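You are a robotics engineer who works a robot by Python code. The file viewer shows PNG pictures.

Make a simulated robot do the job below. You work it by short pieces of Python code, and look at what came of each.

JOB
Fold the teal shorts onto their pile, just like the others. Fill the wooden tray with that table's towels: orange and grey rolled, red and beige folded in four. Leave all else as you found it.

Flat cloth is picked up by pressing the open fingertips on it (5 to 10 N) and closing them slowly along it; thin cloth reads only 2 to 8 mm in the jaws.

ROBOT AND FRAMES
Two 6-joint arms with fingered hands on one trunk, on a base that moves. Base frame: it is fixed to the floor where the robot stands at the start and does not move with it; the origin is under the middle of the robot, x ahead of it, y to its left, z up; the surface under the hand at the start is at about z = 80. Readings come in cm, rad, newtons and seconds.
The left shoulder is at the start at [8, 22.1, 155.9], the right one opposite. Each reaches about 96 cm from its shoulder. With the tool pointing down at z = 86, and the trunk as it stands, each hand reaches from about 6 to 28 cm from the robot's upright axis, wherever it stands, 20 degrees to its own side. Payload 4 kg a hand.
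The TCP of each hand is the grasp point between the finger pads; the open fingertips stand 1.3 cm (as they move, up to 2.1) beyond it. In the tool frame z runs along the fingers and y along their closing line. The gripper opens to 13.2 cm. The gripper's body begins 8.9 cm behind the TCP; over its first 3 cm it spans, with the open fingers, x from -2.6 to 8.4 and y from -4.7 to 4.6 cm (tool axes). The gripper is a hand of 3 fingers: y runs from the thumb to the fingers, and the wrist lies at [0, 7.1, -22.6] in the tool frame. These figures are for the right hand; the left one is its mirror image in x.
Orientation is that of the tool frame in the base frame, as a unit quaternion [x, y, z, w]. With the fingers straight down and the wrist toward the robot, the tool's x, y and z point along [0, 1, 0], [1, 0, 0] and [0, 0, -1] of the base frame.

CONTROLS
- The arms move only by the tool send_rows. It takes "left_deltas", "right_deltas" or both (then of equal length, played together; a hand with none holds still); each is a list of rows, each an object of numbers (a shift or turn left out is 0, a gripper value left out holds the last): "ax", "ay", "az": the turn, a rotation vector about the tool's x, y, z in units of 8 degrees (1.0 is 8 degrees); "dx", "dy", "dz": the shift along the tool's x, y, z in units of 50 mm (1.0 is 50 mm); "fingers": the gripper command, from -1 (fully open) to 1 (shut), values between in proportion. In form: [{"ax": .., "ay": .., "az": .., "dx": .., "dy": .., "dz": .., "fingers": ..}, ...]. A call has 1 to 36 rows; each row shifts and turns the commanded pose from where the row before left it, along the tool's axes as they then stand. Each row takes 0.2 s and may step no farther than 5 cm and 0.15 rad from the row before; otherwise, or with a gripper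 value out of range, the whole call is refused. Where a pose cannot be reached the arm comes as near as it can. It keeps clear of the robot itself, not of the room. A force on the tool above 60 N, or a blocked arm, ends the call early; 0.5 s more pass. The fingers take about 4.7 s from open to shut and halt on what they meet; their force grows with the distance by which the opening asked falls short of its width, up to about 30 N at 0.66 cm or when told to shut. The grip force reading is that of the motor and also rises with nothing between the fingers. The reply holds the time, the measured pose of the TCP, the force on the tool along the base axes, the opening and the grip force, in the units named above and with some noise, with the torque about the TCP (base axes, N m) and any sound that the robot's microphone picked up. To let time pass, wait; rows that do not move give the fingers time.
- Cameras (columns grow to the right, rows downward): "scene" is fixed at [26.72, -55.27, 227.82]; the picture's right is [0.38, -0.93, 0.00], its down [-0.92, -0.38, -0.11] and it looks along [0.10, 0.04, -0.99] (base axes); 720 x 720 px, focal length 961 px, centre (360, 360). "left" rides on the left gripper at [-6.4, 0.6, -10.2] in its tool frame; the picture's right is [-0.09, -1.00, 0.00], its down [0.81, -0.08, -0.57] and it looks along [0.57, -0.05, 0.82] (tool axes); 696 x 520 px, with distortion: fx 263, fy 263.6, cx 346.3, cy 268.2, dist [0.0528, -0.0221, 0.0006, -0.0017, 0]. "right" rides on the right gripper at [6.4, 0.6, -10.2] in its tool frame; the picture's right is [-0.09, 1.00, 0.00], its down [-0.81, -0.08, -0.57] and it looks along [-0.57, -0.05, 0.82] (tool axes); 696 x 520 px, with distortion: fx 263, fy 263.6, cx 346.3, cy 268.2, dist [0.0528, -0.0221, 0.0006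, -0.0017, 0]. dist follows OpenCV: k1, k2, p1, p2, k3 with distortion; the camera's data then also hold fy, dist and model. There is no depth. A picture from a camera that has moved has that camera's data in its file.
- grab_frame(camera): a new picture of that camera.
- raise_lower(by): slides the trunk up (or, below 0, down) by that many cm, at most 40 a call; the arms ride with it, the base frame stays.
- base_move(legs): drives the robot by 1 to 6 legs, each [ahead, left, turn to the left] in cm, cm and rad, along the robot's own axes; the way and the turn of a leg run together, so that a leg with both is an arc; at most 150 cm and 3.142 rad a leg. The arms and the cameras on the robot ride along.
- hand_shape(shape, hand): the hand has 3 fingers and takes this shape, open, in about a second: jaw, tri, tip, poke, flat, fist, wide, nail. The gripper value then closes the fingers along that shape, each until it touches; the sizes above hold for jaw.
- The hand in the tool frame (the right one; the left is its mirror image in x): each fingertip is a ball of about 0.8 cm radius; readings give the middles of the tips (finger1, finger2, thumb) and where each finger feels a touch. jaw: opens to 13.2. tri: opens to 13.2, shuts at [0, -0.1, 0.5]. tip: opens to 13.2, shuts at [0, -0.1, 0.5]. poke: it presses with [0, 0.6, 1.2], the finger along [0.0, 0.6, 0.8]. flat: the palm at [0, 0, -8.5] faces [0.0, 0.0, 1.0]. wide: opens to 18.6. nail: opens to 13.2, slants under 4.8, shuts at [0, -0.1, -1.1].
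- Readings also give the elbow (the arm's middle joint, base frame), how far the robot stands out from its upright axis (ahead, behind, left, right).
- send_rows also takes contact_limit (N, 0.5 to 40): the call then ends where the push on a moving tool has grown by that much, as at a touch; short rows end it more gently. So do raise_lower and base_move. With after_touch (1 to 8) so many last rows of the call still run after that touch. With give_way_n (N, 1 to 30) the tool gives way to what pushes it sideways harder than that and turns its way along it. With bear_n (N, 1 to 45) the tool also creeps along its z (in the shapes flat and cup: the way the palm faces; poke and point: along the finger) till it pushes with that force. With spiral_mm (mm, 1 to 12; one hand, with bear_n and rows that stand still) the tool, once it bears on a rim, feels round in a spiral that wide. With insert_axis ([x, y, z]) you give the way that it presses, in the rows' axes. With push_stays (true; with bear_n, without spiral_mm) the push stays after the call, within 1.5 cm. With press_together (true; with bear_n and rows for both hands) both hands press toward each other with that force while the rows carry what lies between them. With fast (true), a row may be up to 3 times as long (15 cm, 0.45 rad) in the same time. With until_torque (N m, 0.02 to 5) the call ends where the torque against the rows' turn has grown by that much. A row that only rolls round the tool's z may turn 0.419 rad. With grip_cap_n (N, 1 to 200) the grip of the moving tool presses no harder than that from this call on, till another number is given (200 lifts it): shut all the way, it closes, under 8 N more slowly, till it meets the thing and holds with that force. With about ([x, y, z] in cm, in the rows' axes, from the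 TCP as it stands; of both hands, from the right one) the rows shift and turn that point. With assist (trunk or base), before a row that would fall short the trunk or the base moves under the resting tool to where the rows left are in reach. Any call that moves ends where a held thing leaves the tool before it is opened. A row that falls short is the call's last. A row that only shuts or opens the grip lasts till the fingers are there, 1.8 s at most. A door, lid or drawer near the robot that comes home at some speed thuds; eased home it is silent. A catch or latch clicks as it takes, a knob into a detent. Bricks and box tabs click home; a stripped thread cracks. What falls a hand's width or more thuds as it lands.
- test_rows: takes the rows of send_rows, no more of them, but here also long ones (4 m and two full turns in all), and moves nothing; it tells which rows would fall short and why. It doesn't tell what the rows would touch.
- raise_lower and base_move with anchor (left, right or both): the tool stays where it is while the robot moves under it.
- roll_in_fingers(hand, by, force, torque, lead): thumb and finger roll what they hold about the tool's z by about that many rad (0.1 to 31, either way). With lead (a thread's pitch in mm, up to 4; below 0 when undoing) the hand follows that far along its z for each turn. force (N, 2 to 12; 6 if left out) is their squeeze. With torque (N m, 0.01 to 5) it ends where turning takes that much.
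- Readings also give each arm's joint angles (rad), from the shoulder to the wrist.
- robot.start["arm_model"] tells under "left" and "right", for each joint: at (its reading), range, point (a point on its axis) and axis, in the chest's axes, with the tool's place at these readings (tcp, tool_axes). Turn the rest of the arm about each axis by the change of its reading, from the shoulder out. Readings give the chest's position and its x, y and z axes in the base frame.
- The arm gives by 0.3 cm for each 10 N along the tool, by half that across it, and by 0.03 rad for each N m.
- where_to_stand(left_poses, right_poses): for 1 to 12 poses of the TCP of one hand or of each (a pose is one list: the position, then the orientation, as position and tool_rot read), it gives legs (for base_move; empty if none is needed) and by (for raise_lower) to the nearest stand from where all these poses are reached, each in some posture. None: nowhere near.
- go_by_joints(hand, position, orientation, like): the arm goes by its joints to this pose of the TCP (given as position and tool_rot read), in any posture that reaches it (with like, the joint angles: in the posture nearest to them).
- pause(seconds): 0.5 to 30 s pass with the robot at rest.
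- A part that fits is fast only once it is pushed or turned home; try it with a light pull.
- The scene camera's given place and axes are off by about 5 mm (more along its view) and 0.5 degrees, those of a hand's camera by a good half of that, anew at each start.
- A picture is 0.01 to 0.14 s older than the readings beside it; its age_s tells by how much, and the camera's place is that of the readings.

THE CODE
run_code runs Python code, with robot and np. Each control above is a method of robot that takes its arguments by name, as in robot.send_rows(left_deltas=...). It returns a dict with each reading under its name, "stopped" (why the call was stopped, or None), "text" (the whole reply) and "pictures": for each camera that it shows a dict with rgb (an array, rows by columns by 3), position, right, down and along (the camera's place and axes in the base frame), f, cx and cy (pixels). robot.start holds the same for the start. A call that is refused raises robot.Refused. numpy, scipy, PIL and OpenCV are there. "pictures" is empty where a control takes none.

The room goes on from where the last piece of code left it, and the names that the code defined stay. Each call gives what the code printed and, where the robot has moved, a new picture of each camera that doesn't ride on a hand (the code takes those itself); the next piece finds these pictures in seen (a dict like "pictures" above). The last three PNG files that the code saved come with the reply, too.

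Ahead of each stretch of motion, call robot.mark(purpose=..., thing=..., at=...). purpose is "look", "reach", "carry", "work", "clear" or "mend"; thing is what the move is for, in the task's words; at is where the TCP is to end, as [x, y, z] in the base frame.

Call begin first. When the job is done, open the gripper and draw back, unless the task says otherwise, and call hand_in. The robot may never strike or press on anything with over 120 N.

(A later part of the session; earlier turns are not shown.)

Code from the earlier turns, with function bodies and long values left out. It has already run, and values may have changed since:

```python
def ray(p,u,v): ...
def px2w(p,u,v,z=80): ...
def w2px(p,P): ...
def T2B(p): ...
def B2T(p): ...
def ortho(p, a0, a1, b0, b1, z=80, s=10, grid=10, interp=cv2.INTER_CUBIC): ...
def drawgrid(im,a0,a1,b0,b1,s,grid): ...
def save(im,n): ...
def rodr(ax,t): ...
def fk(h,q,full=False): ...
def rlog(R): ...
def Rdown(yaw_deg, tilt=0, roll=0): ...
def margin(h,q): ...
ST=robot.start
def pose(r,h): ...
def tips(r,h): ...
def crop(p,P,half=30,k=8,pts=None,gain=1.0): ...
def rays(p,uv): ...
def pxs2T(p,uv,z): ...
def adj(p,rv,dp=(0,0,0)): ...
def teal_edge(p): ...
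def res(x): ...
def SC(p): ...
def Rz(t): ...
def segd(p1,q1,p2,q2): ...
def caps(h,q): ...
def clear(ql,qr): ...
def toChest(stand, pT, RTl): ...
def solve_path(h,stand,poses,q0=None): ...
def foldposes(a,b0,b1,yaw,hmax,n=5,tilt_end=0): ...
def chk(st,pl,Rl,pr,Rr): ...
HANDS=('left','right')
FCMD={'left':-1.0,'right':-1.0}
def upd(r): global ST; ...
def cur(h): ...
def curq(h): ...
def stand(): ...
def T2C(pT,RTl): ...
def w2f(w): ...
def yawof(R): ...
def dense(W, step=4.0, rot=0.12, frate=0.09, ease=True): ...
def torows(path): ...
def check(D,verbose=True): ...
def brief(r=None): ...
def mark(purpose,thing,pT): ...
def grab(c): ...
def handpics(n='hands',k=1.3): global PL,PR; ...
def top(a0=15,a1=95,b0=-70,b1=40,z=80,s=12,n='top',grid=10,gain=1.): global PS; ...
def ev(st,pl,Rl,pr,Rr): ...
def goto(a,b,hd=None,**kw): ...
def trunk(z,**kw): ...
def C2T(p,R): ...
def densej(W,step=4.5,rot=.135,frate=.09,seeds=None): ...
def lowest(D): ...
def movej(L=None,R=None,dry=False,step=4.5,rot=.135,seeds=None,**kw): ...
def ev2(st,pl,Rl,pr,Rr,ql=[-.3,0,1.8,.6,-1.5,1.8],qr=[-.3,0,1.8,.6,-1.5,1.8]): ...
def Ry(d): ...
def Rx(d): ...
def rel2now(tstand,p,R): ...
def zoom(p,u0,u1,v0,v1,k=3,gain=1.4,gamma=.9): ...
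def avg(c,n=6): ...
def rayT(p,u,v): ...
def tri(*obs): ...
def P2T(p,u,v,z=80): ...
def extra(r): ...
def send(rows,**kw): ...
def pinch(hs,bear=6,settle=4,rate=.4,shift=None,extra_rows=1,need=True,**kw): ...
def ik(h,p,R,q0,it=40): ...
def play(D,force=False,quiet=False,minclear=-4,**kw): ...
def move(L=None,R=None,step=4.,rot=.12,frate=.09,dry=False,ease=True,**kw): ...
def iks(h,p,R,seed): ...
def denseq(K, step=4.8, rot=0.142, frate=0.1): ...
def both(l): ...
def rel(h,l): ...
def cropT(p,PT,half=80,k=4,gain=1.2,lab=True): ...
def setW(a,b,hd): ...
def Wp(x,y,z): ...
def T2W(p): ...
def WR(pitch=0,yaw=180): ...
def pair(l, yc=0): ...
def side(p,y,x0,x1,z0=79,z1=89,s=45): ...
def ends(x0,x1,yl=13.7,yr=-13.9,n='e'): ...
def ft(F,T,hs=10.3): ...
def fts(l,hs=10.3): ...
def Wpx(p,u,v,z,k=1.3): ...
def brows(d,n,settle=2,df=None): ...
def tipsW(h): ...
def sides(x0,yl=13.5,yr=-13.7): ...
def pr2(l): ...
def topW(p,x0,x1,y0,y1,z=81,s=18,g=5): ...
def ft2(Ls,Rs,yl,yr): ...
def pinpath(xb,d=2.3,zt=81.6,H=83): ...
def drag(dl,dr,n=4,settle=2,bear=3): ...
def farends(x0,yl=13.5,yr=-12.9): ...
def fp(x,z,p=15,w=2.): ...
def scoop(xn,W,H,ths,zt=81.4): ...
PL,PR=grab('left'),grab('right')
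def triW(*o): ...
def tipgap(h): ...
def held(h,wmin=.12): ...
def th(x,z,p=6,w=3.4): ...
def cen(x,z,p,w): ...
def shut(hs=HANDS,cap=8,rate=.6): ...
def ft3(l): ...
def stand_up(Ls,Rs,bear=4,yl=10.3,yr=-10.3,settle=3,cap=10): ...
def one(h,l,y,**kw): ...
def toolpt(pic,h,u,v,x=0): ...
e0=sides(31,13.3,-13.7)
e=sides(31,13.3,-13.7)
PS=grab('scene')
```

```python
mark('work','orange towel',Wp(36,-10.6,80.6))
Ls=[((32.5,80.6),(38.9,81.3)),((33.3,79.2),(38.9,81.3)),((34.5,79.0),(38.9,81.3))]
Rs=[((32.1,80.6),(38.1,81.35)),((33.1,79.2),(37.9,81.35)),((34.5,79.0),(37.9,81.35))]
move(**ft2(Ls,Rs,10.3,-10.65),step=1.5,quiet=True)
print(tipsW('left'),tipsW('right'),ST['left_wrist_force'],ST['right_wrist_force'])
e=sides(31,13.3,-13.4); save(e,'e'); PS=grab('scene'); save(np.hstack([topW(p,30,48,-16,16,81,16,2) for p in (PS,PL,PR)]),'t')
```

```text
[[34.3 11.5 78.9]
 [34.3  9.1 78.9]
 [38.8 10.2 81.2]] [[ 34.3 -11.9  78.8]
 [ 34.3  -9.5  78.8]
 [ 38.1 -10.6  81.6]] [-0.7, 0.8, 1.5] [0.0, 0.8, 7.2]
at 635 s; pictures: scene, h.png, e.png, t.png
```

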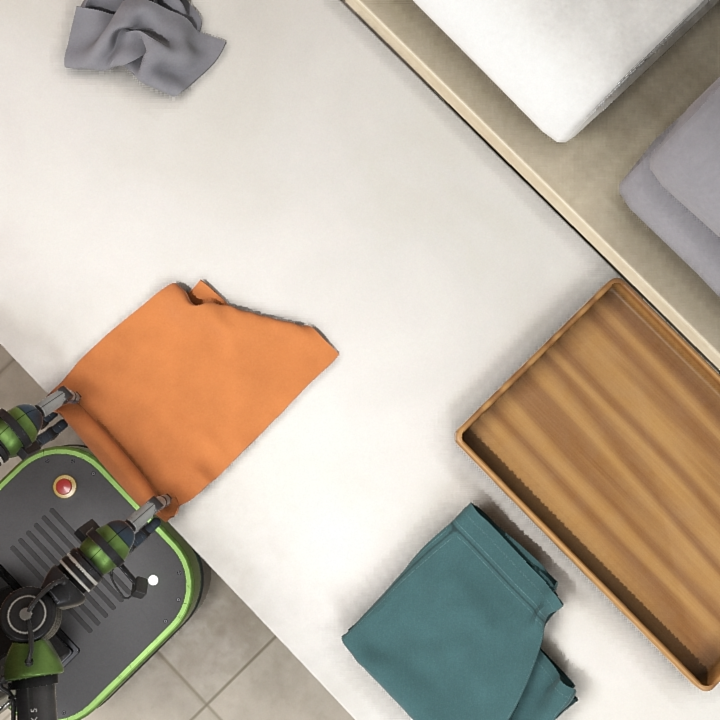

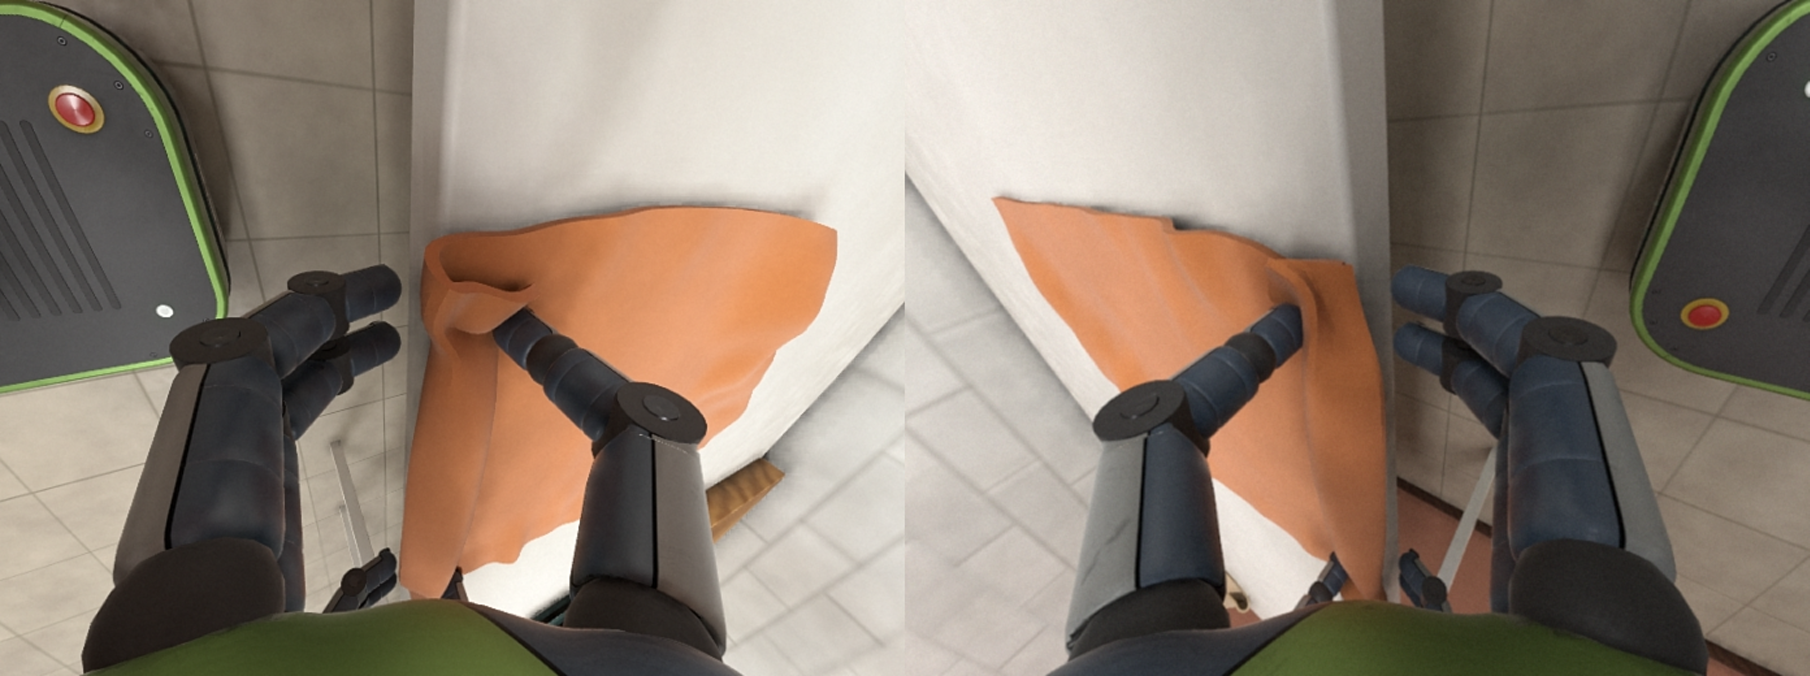

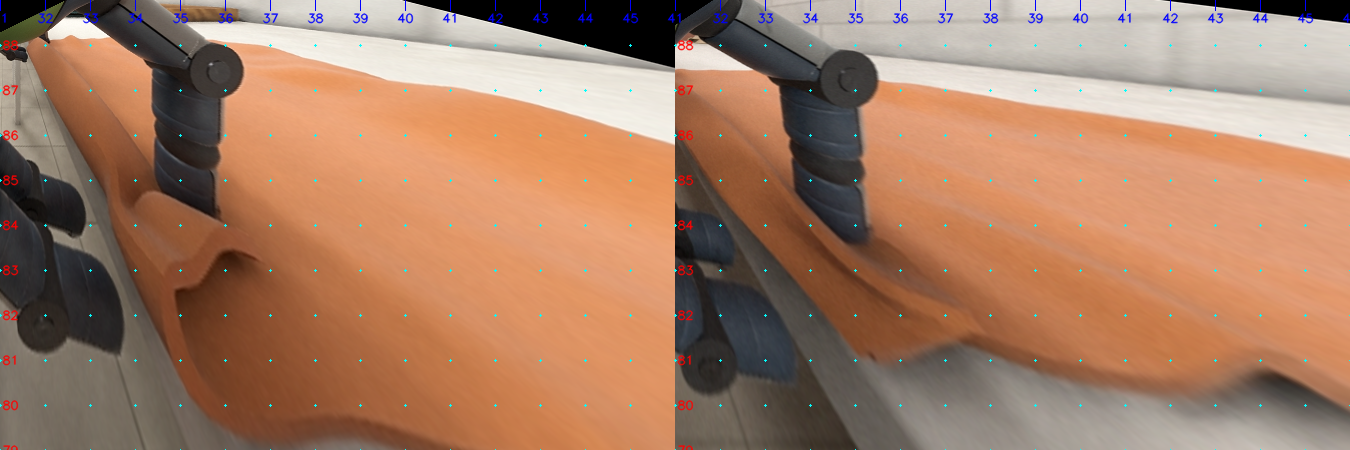

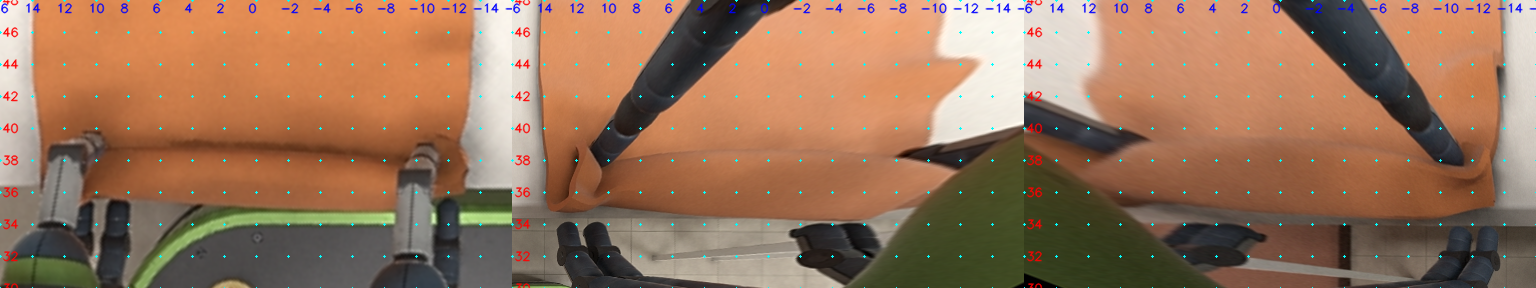

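```python
mark('work','orange towel',Wp(37.3,-10.6,82.1))
Ls=[((35.0,79.5),(38.9,81.12)),((35.15,80.4),(38.9,81.12)),((35.9,81.35),(38.9,81.15)),((37.15,82.0),(38.9,81.2))]
Rs=[((35.0,79.5),(37.9,81.4)),((35.15,80.4),(37.9,81.4)),((35.6,81.35),(37.9,81.4)),((36.15,82.0),(37.9,81.45))]
move(**ft2(Ls,Rs,10.3,-10.65),step=1.2,quiet=True,frate=.07,grip_cap_n=9)
shut(cap=9)
print(tipsW('left'),tipsW('right'))
e=sides(31,13.3,-13.4); save(e,'e'); PS=grab('scene'); save(np.hstack([topW(p,30,48,-16,16,81.5,16,2) for p in (PS,PL,PR)]),'t')
```

```text
L [20.7 -3.1 81.9] yaw -180 z [-0.42 -0.   -0.91] w 0.94 g 8.7 F [-0.2 -0.5  1.3] tipz [81.9 81.8 81.4]
R [ 19.7 -24.1  82.1] yaw 180 z [-0.31  0.   -0.95] w 1.29 g 9.1 F [ 0.9 -0.3  3.1] tipz [81.9 81.9 81.2]
t 639.0 stand [-17.6 -14.4   0.1 138.5] stopped: None
[1.88, 2.62]
[[37.3 11.6 81.9]
 [37.2  9.2 81.8]
 [39.1 10.4 81.4]] [[ 36.3 -11.8  81.9]
 [ 35.8  -9.5  81.9]
 [ 38.6 -10.7  81.2]]
at 639 s; pictures: scene, h.png, e.png, t.png
```

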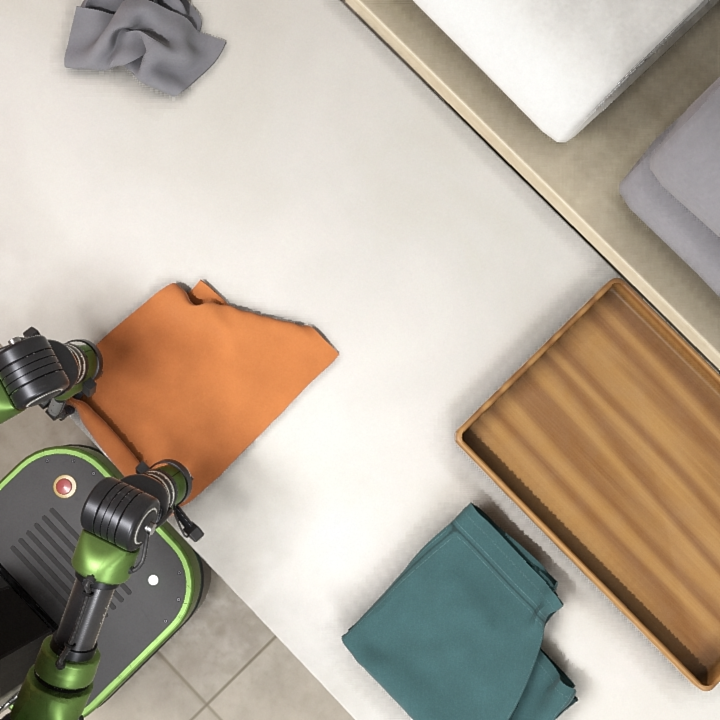

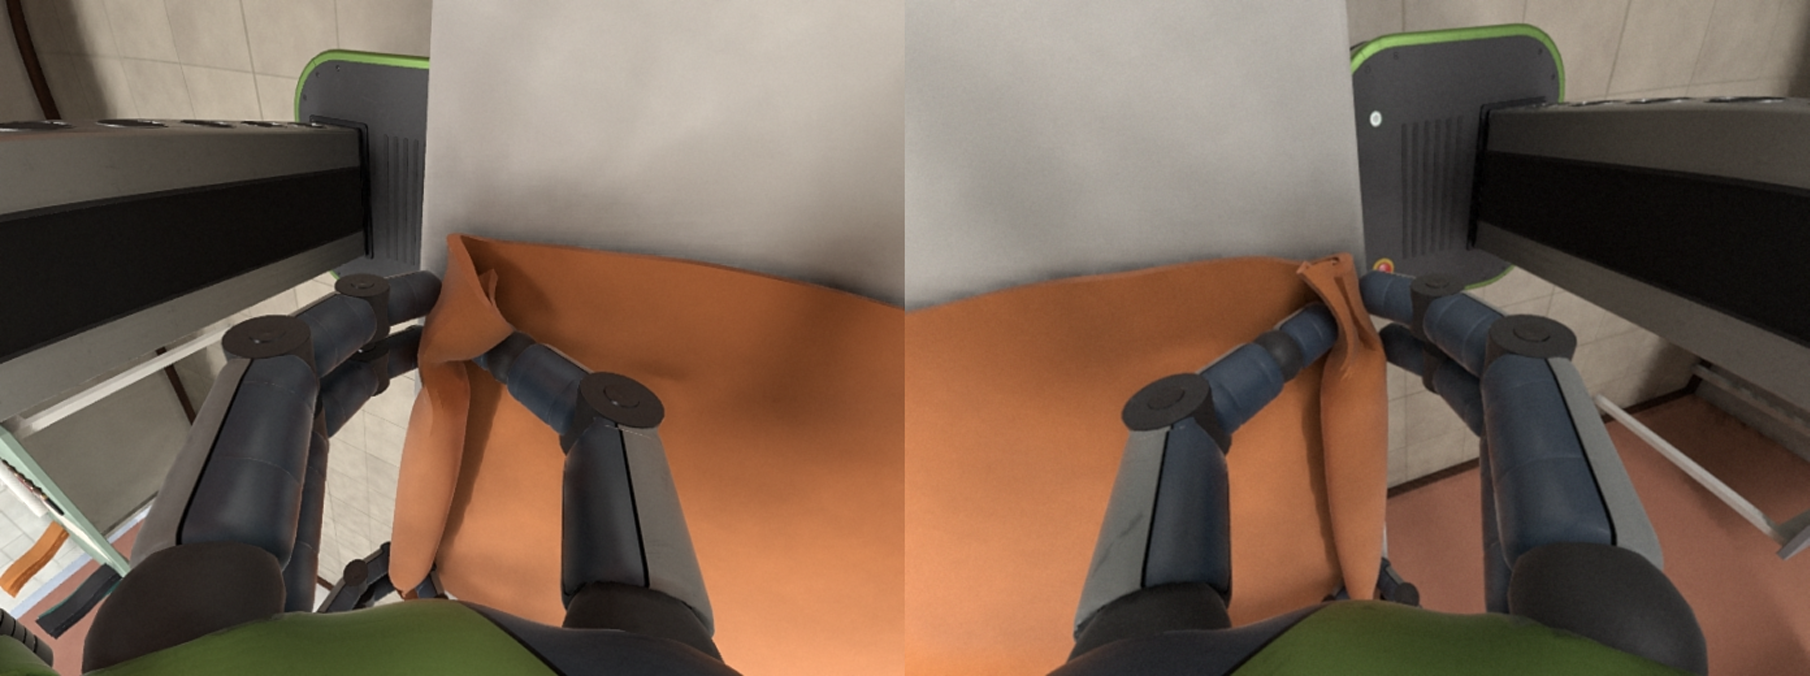

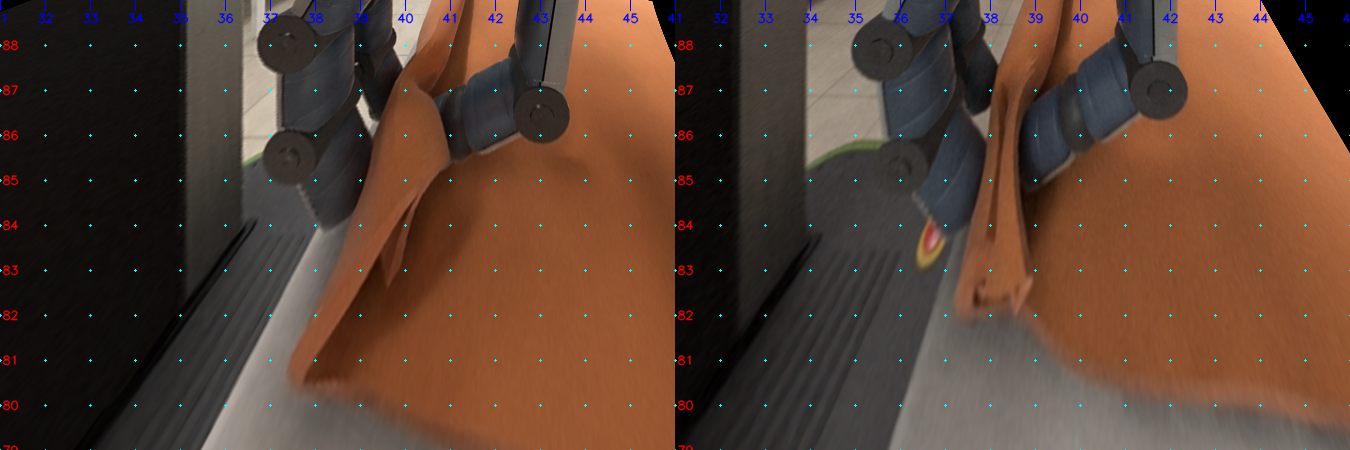

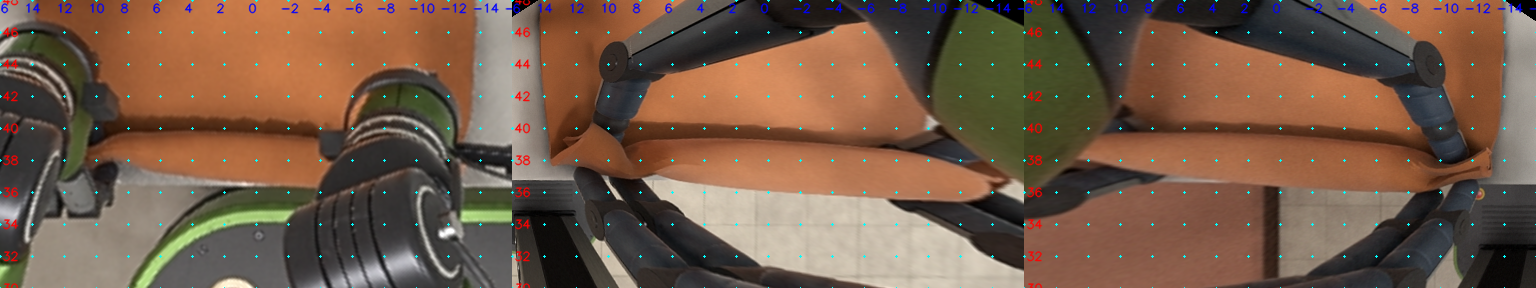

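```python
mark('work','orange towel',Wp(40.8,-10.65,83))
move(**pr2([(39,38.3,82.7,-38,10.35,-10.7),(41,40.7,83.05,-59,10.35,-10.7)]),step=1.5,quiet=True)
print(tipsW('left'),tipsW('right'),tipgap('left'),tipgap('right'))
e=sides(33,13.3,-13.4); save(e,'e'); PS=grab('scene'); save(np.hstack([topW(p,32,50,-16,16,81.5,16,2) for p in (PS,PL,PR)]),'t')
```

```text
[[40.1 11.5 83.7]
 [39.9  9.1 83.6]
 [41.3 10.3 82.3]] [[ 39.8 -11.9  83.7]
 [ 39.5  -9.5  83.9]
 [ 41.  -10.7  81.7]] 1.9050000000000002 2.515
at 641 s; pictures: scene, h.png, e.png, t.png
```

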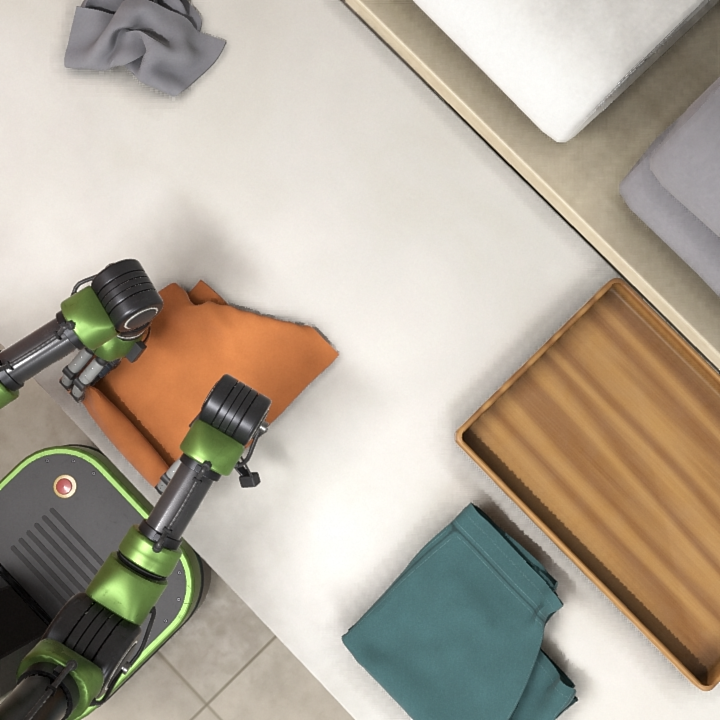

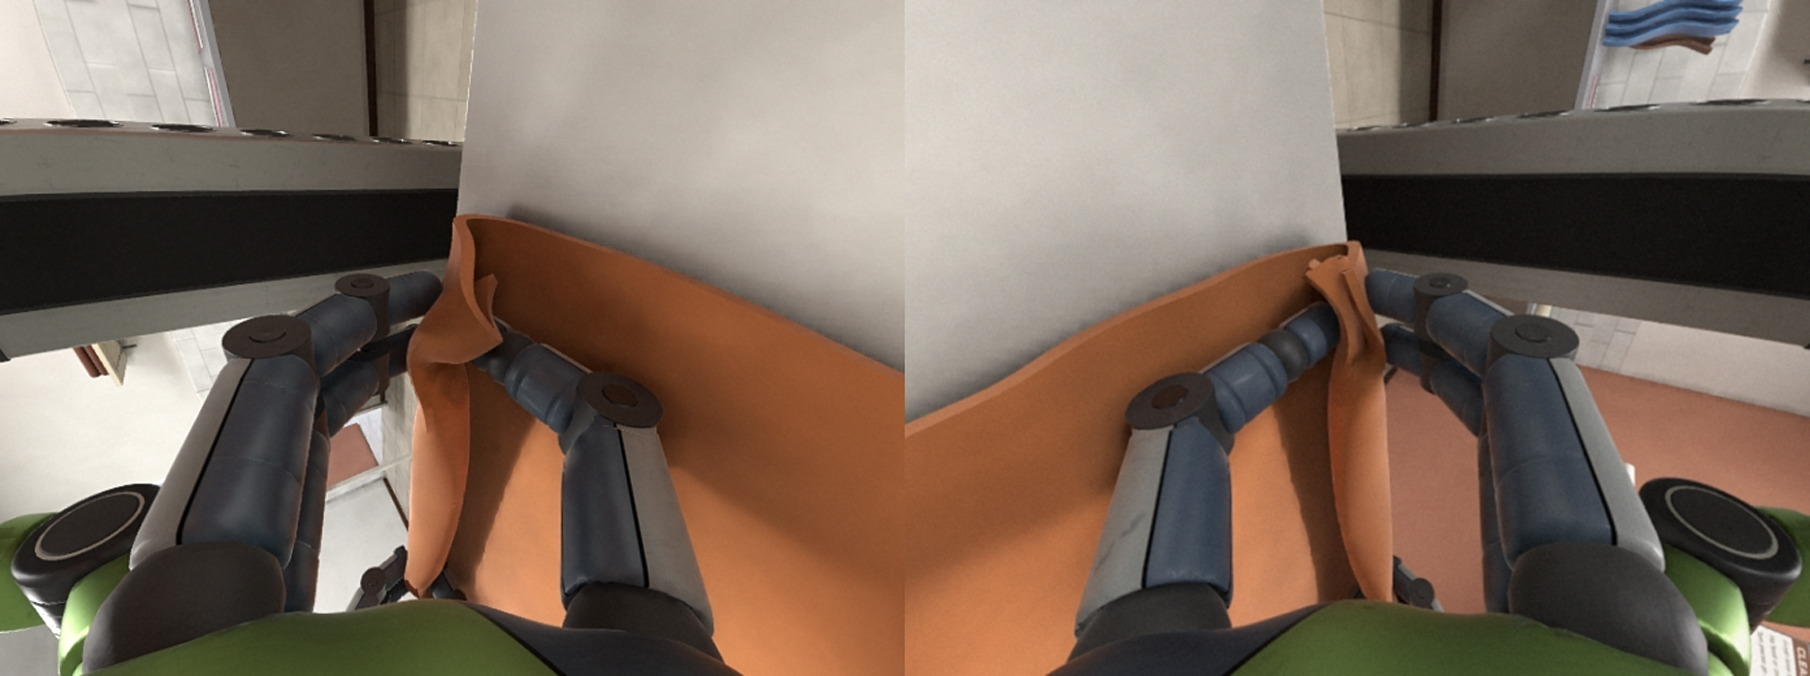

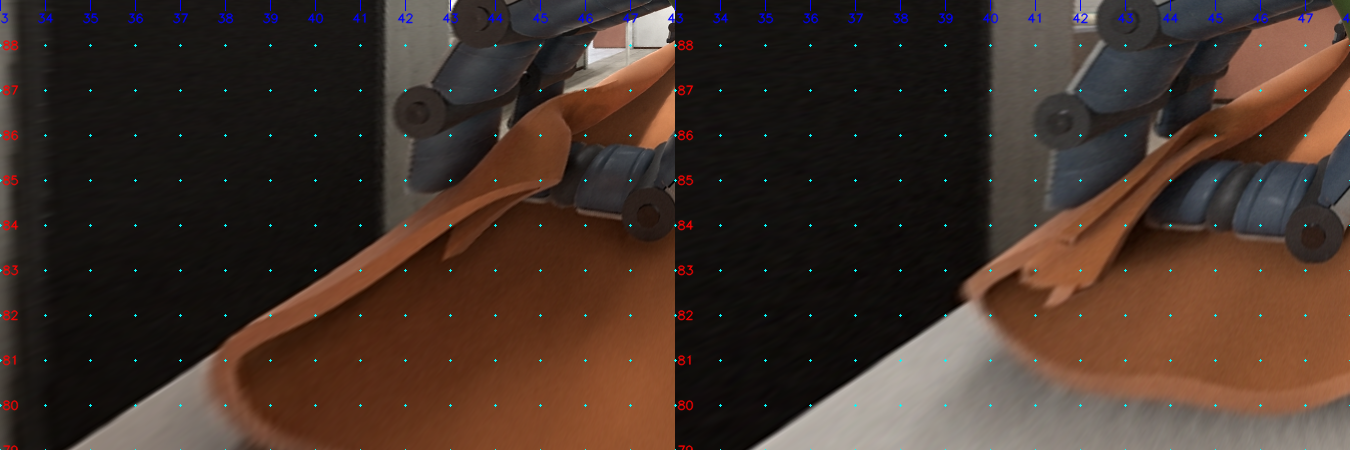

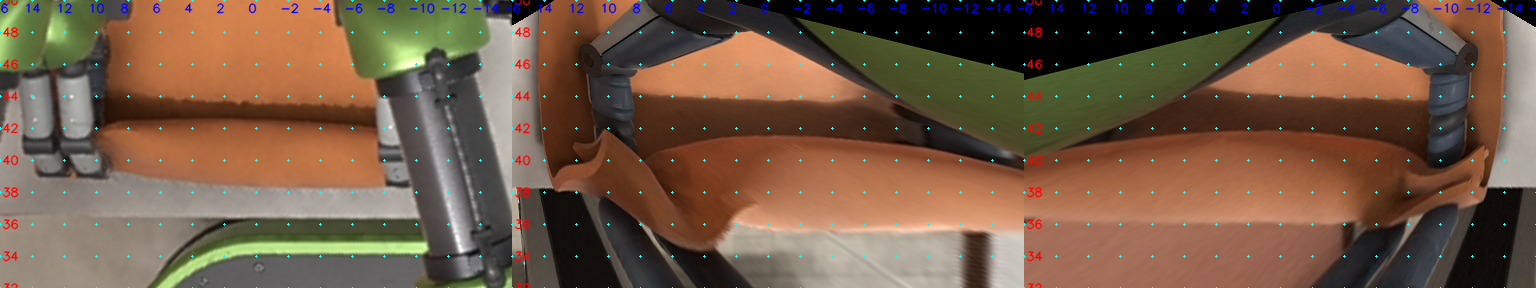

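```python
mark('work','orange towel',Wp(41.5,-10.65,82.4))
move(**pr2([(40.6,40.3,82.5,-46,10.35,-10.7)]),step=1.2,quiet=True)
Ls=[((39.9,82.9),(41.9,81.7)),((40.2,82.45),(43.4,81.65))]
Rs=[((39.5,83.1),(41.7,81.65)),((39.8,82.7),(43.0,81.65))]
move(**ft2(Ls,Rs,10.35,-10.7),step=1.2,quiet=True,frate=.07)
print(tipsW('left'),tipsW('right'),ST['left_wrist_force'],ST['right_wrist_force'])
e=sides(33,13.3,-13.4); save(e,'e'); PS=grab('scene'); save(np.hstack([topW(p,32,50,-16,16,81.3,16,2) for p in (PS,PL,PR)]),'t')
```

```text
[[40.2 11.5 82.4]
 [40.2  9.1 82.4]
 [43.5 10.3 81.6]] [[ 39.7 -11.9  82.5]
 [ 39.7  -9.5  82.5]
 [ 43.2 -10.7  81.6]] [0.8, -0.3, 0.6] [-0.2, -0.5, 1.1]
at 645 s; pictures: scene, h.png, e.png, t.png
```

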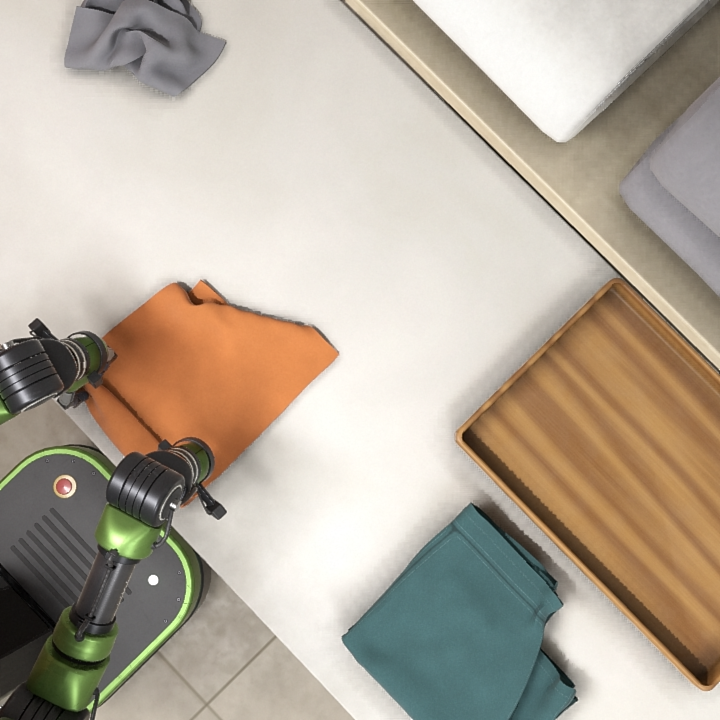

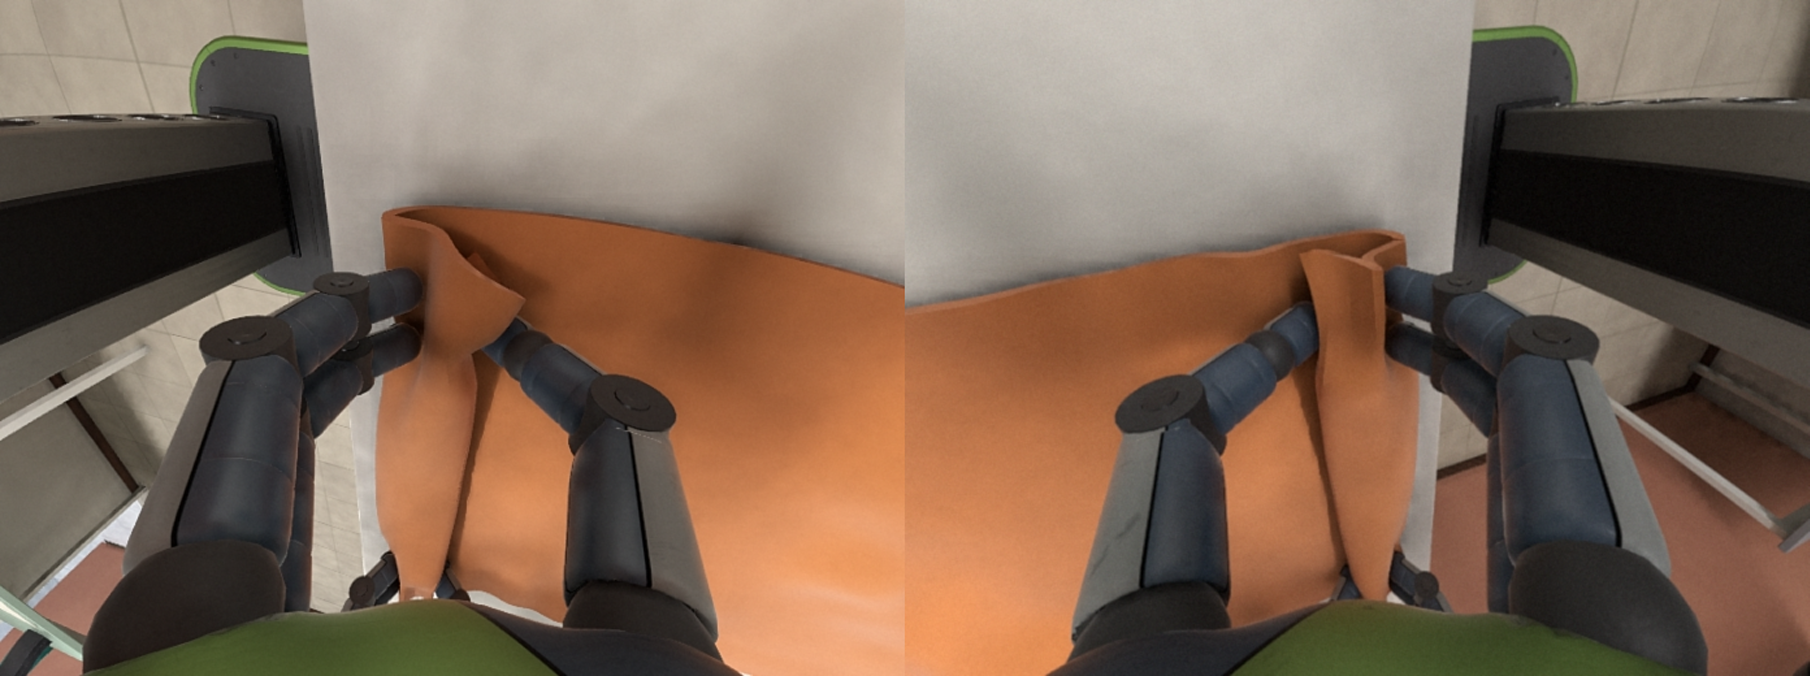

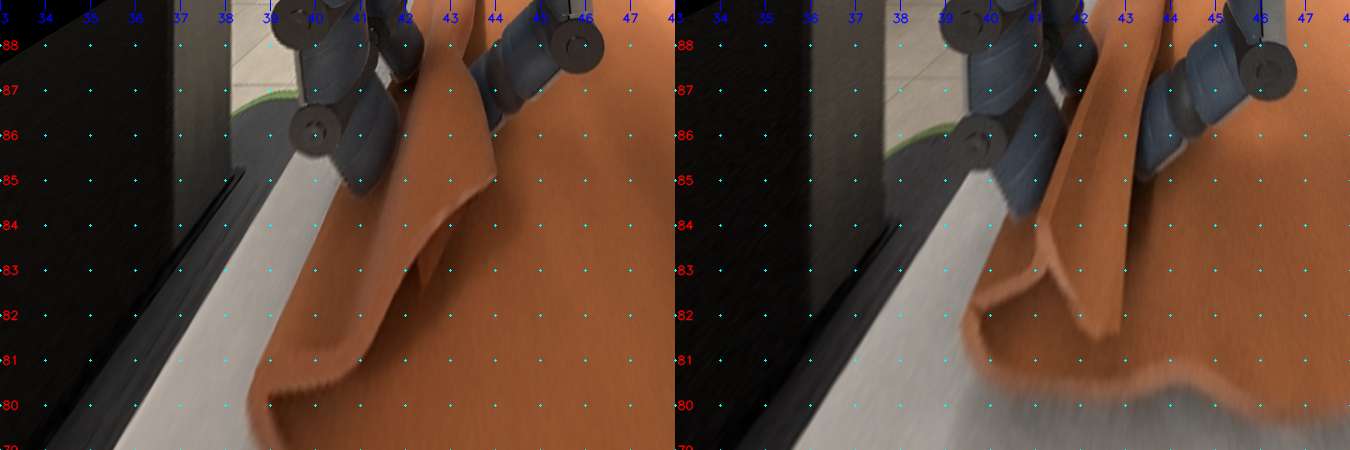

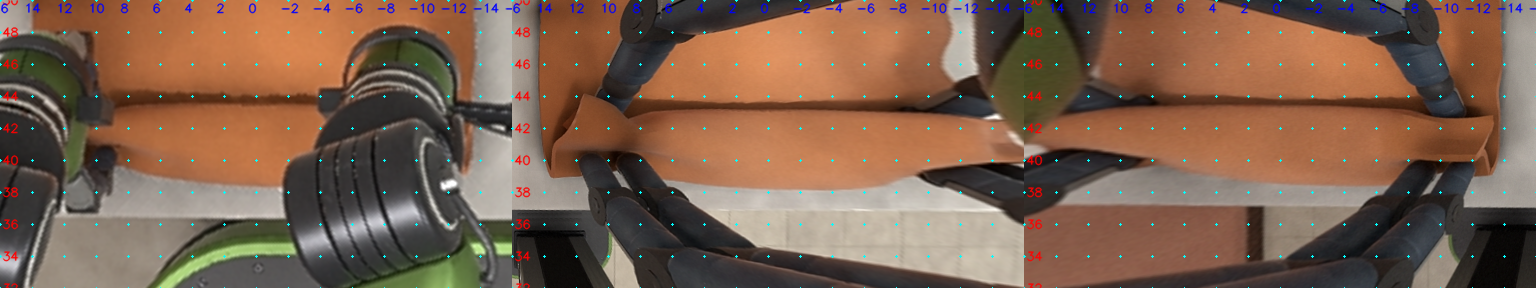

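```python
mark('work','orange towel',Wp(39.7,-10.3,84))
Ls=[((40.3,82.3),(45.0,81.8)),((39.9,83.4),(44.8,83.8)),((37.4,83.8),(42.5,84.0))]
Rs=[((39.9,82.4),(44.6,81.8)),((39.5,83.5),(44.4,83.8)),((37.2,83.8),(42.3,84.0))]
move(**ft2(Ls,Rs,9.6,-9.9),step=1.8,quiet=True)
e=sides(33,13.3,-13.4); save(e,'e'); PS=grab('scene'); save(np.hstack([topW(p,32,50,-16,16,81.3,16,2) for p in (PS,PL,PR)]),'t')
```

```text
at 647 s; pictures: scene, h.png, e.png, t.png
```

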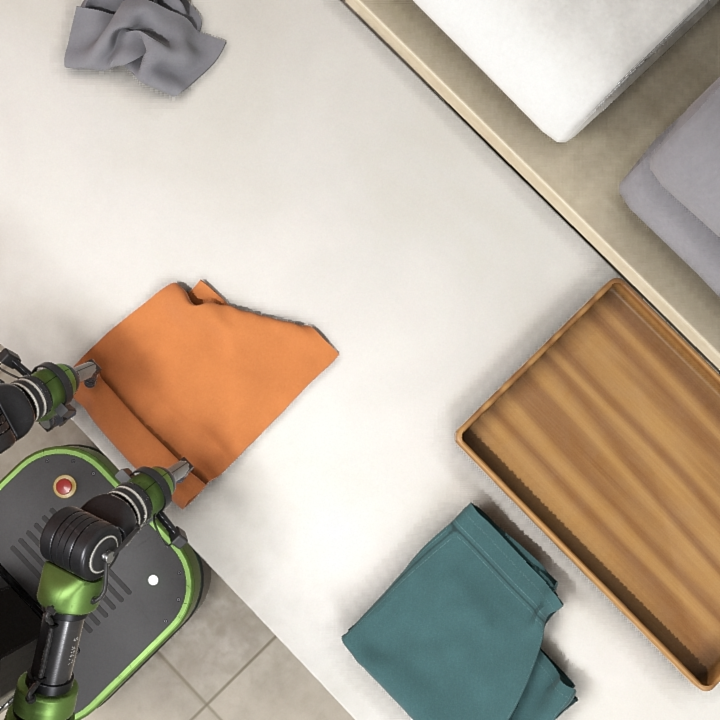

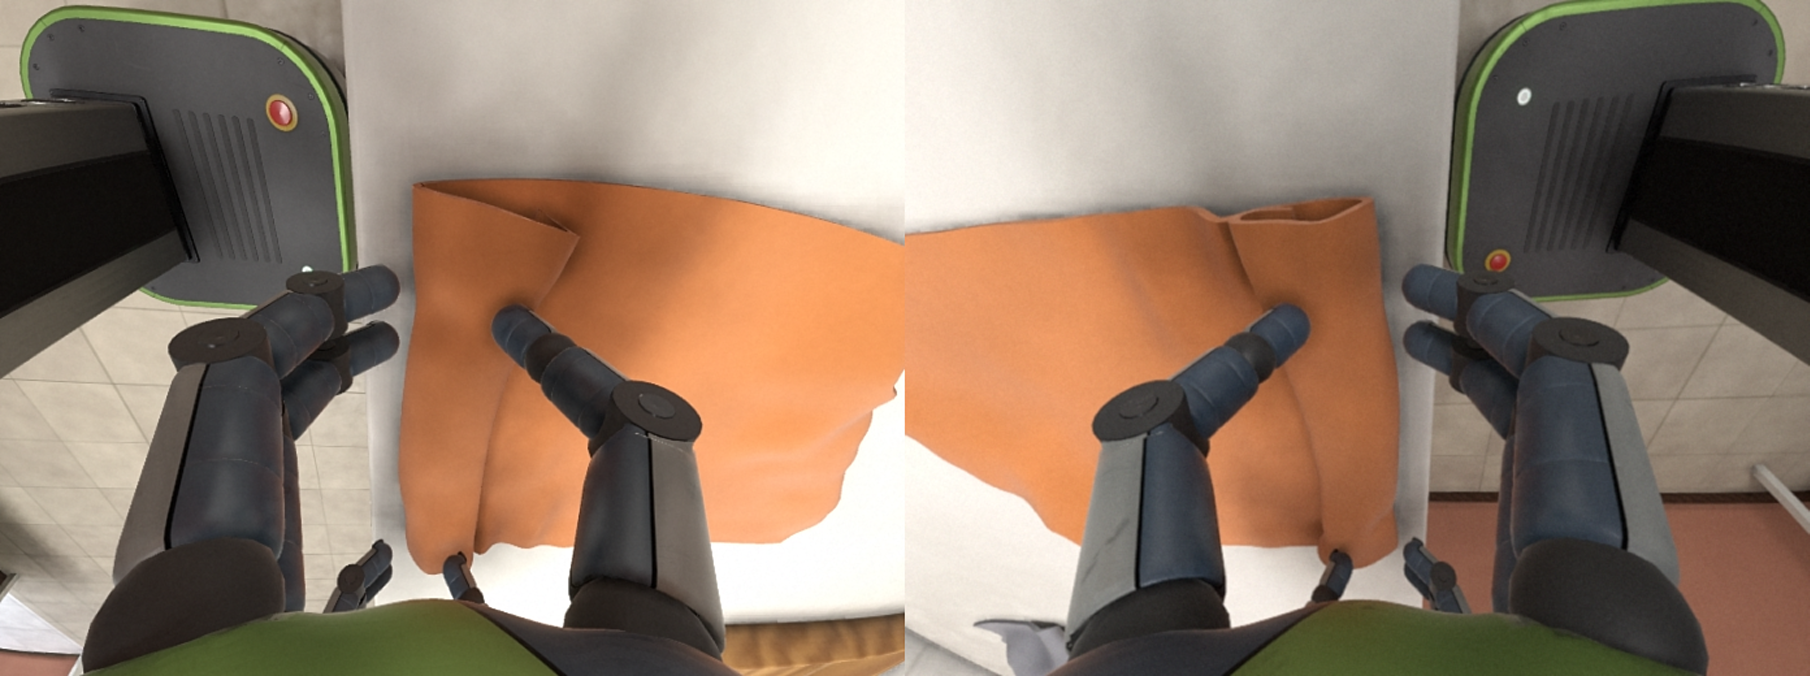

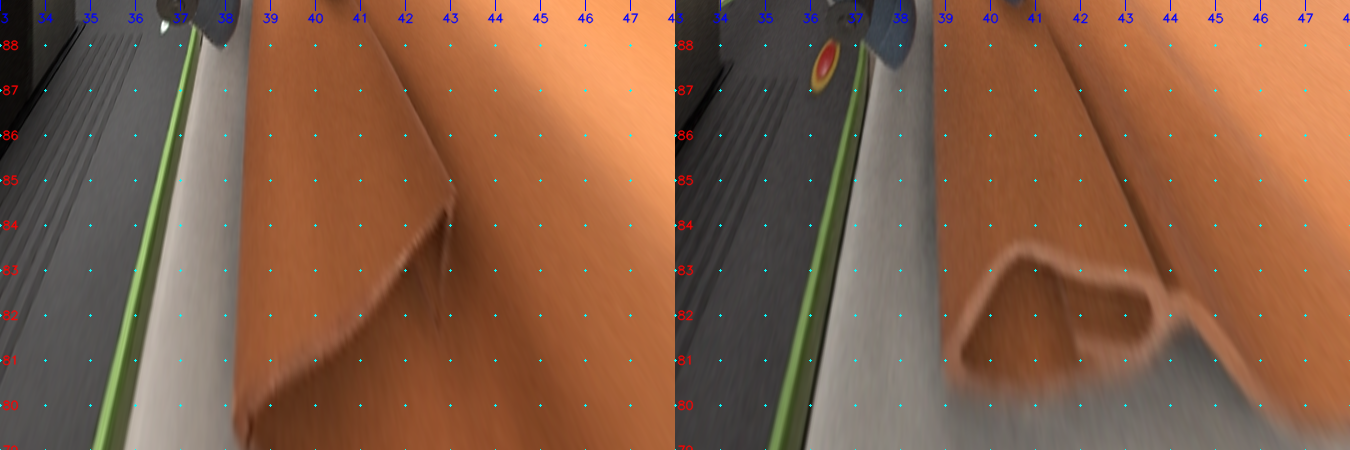

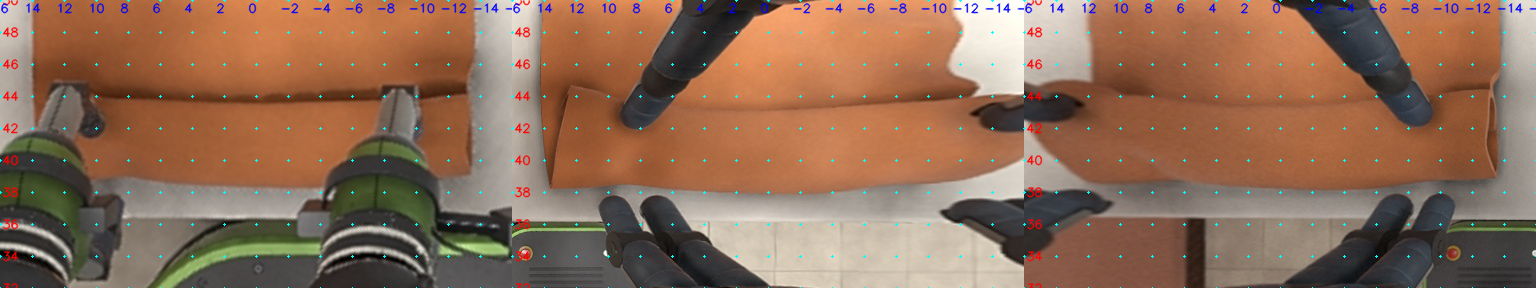

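```python
mark('work','orange towel',Wp(36,-9.9,80.6))
def pin_drag(tl,tr,dl,dr,zl,zr,yl,yr):
    Ls=[((tl-5.3,82.6),(tl,zl)),((tl-dl-5.6,81.2),(tl-dl,zl)),((32.9,79.3),(tl-dl,zl)),((34.6,78.9),(tl-dl,zl))]
    Rs=[((tr-5.3,82.6),(tr,zr)),((tr-dr-5.6,81.2),(tr-dr,zr)),((32.9,79.3),(tr-dr,zr)),((34.6,78.9),(tr-dr,zr))]
    move(**ft2(Ls,Rs,yl,yr),step=1.5,quiet=True)
    print(tipsW('left'),tipsW('right'),ST['left_wrist_force'],ST['right_wrist_force'])
pin_drag(41.9,42.1,3.4,3.6,81.5,81.55,9.6,-9.9)
e=sides(31,13.3,-13.4); save(e,'e'); PS=grab('scene'); save(np.hstack([topW(p,30,48,-16,16,81,16,2) for p in (PS,PL,PR)]),'t')
```

```text
[[34.7 10.8 79. ]
 [34.8  8.6 79.1]
 [38.5  9.6 81.8]] [[ 34.5 -11.   79. ]
 [ 34.5  -8.7  79. ]
 [ 38.5  -9.9  81.7]] [0.2, 1.7, -0.1] [-1.4, 0.4, 4.8]
at 650 s; pictures: scene, h.png, e.png, t.png
```

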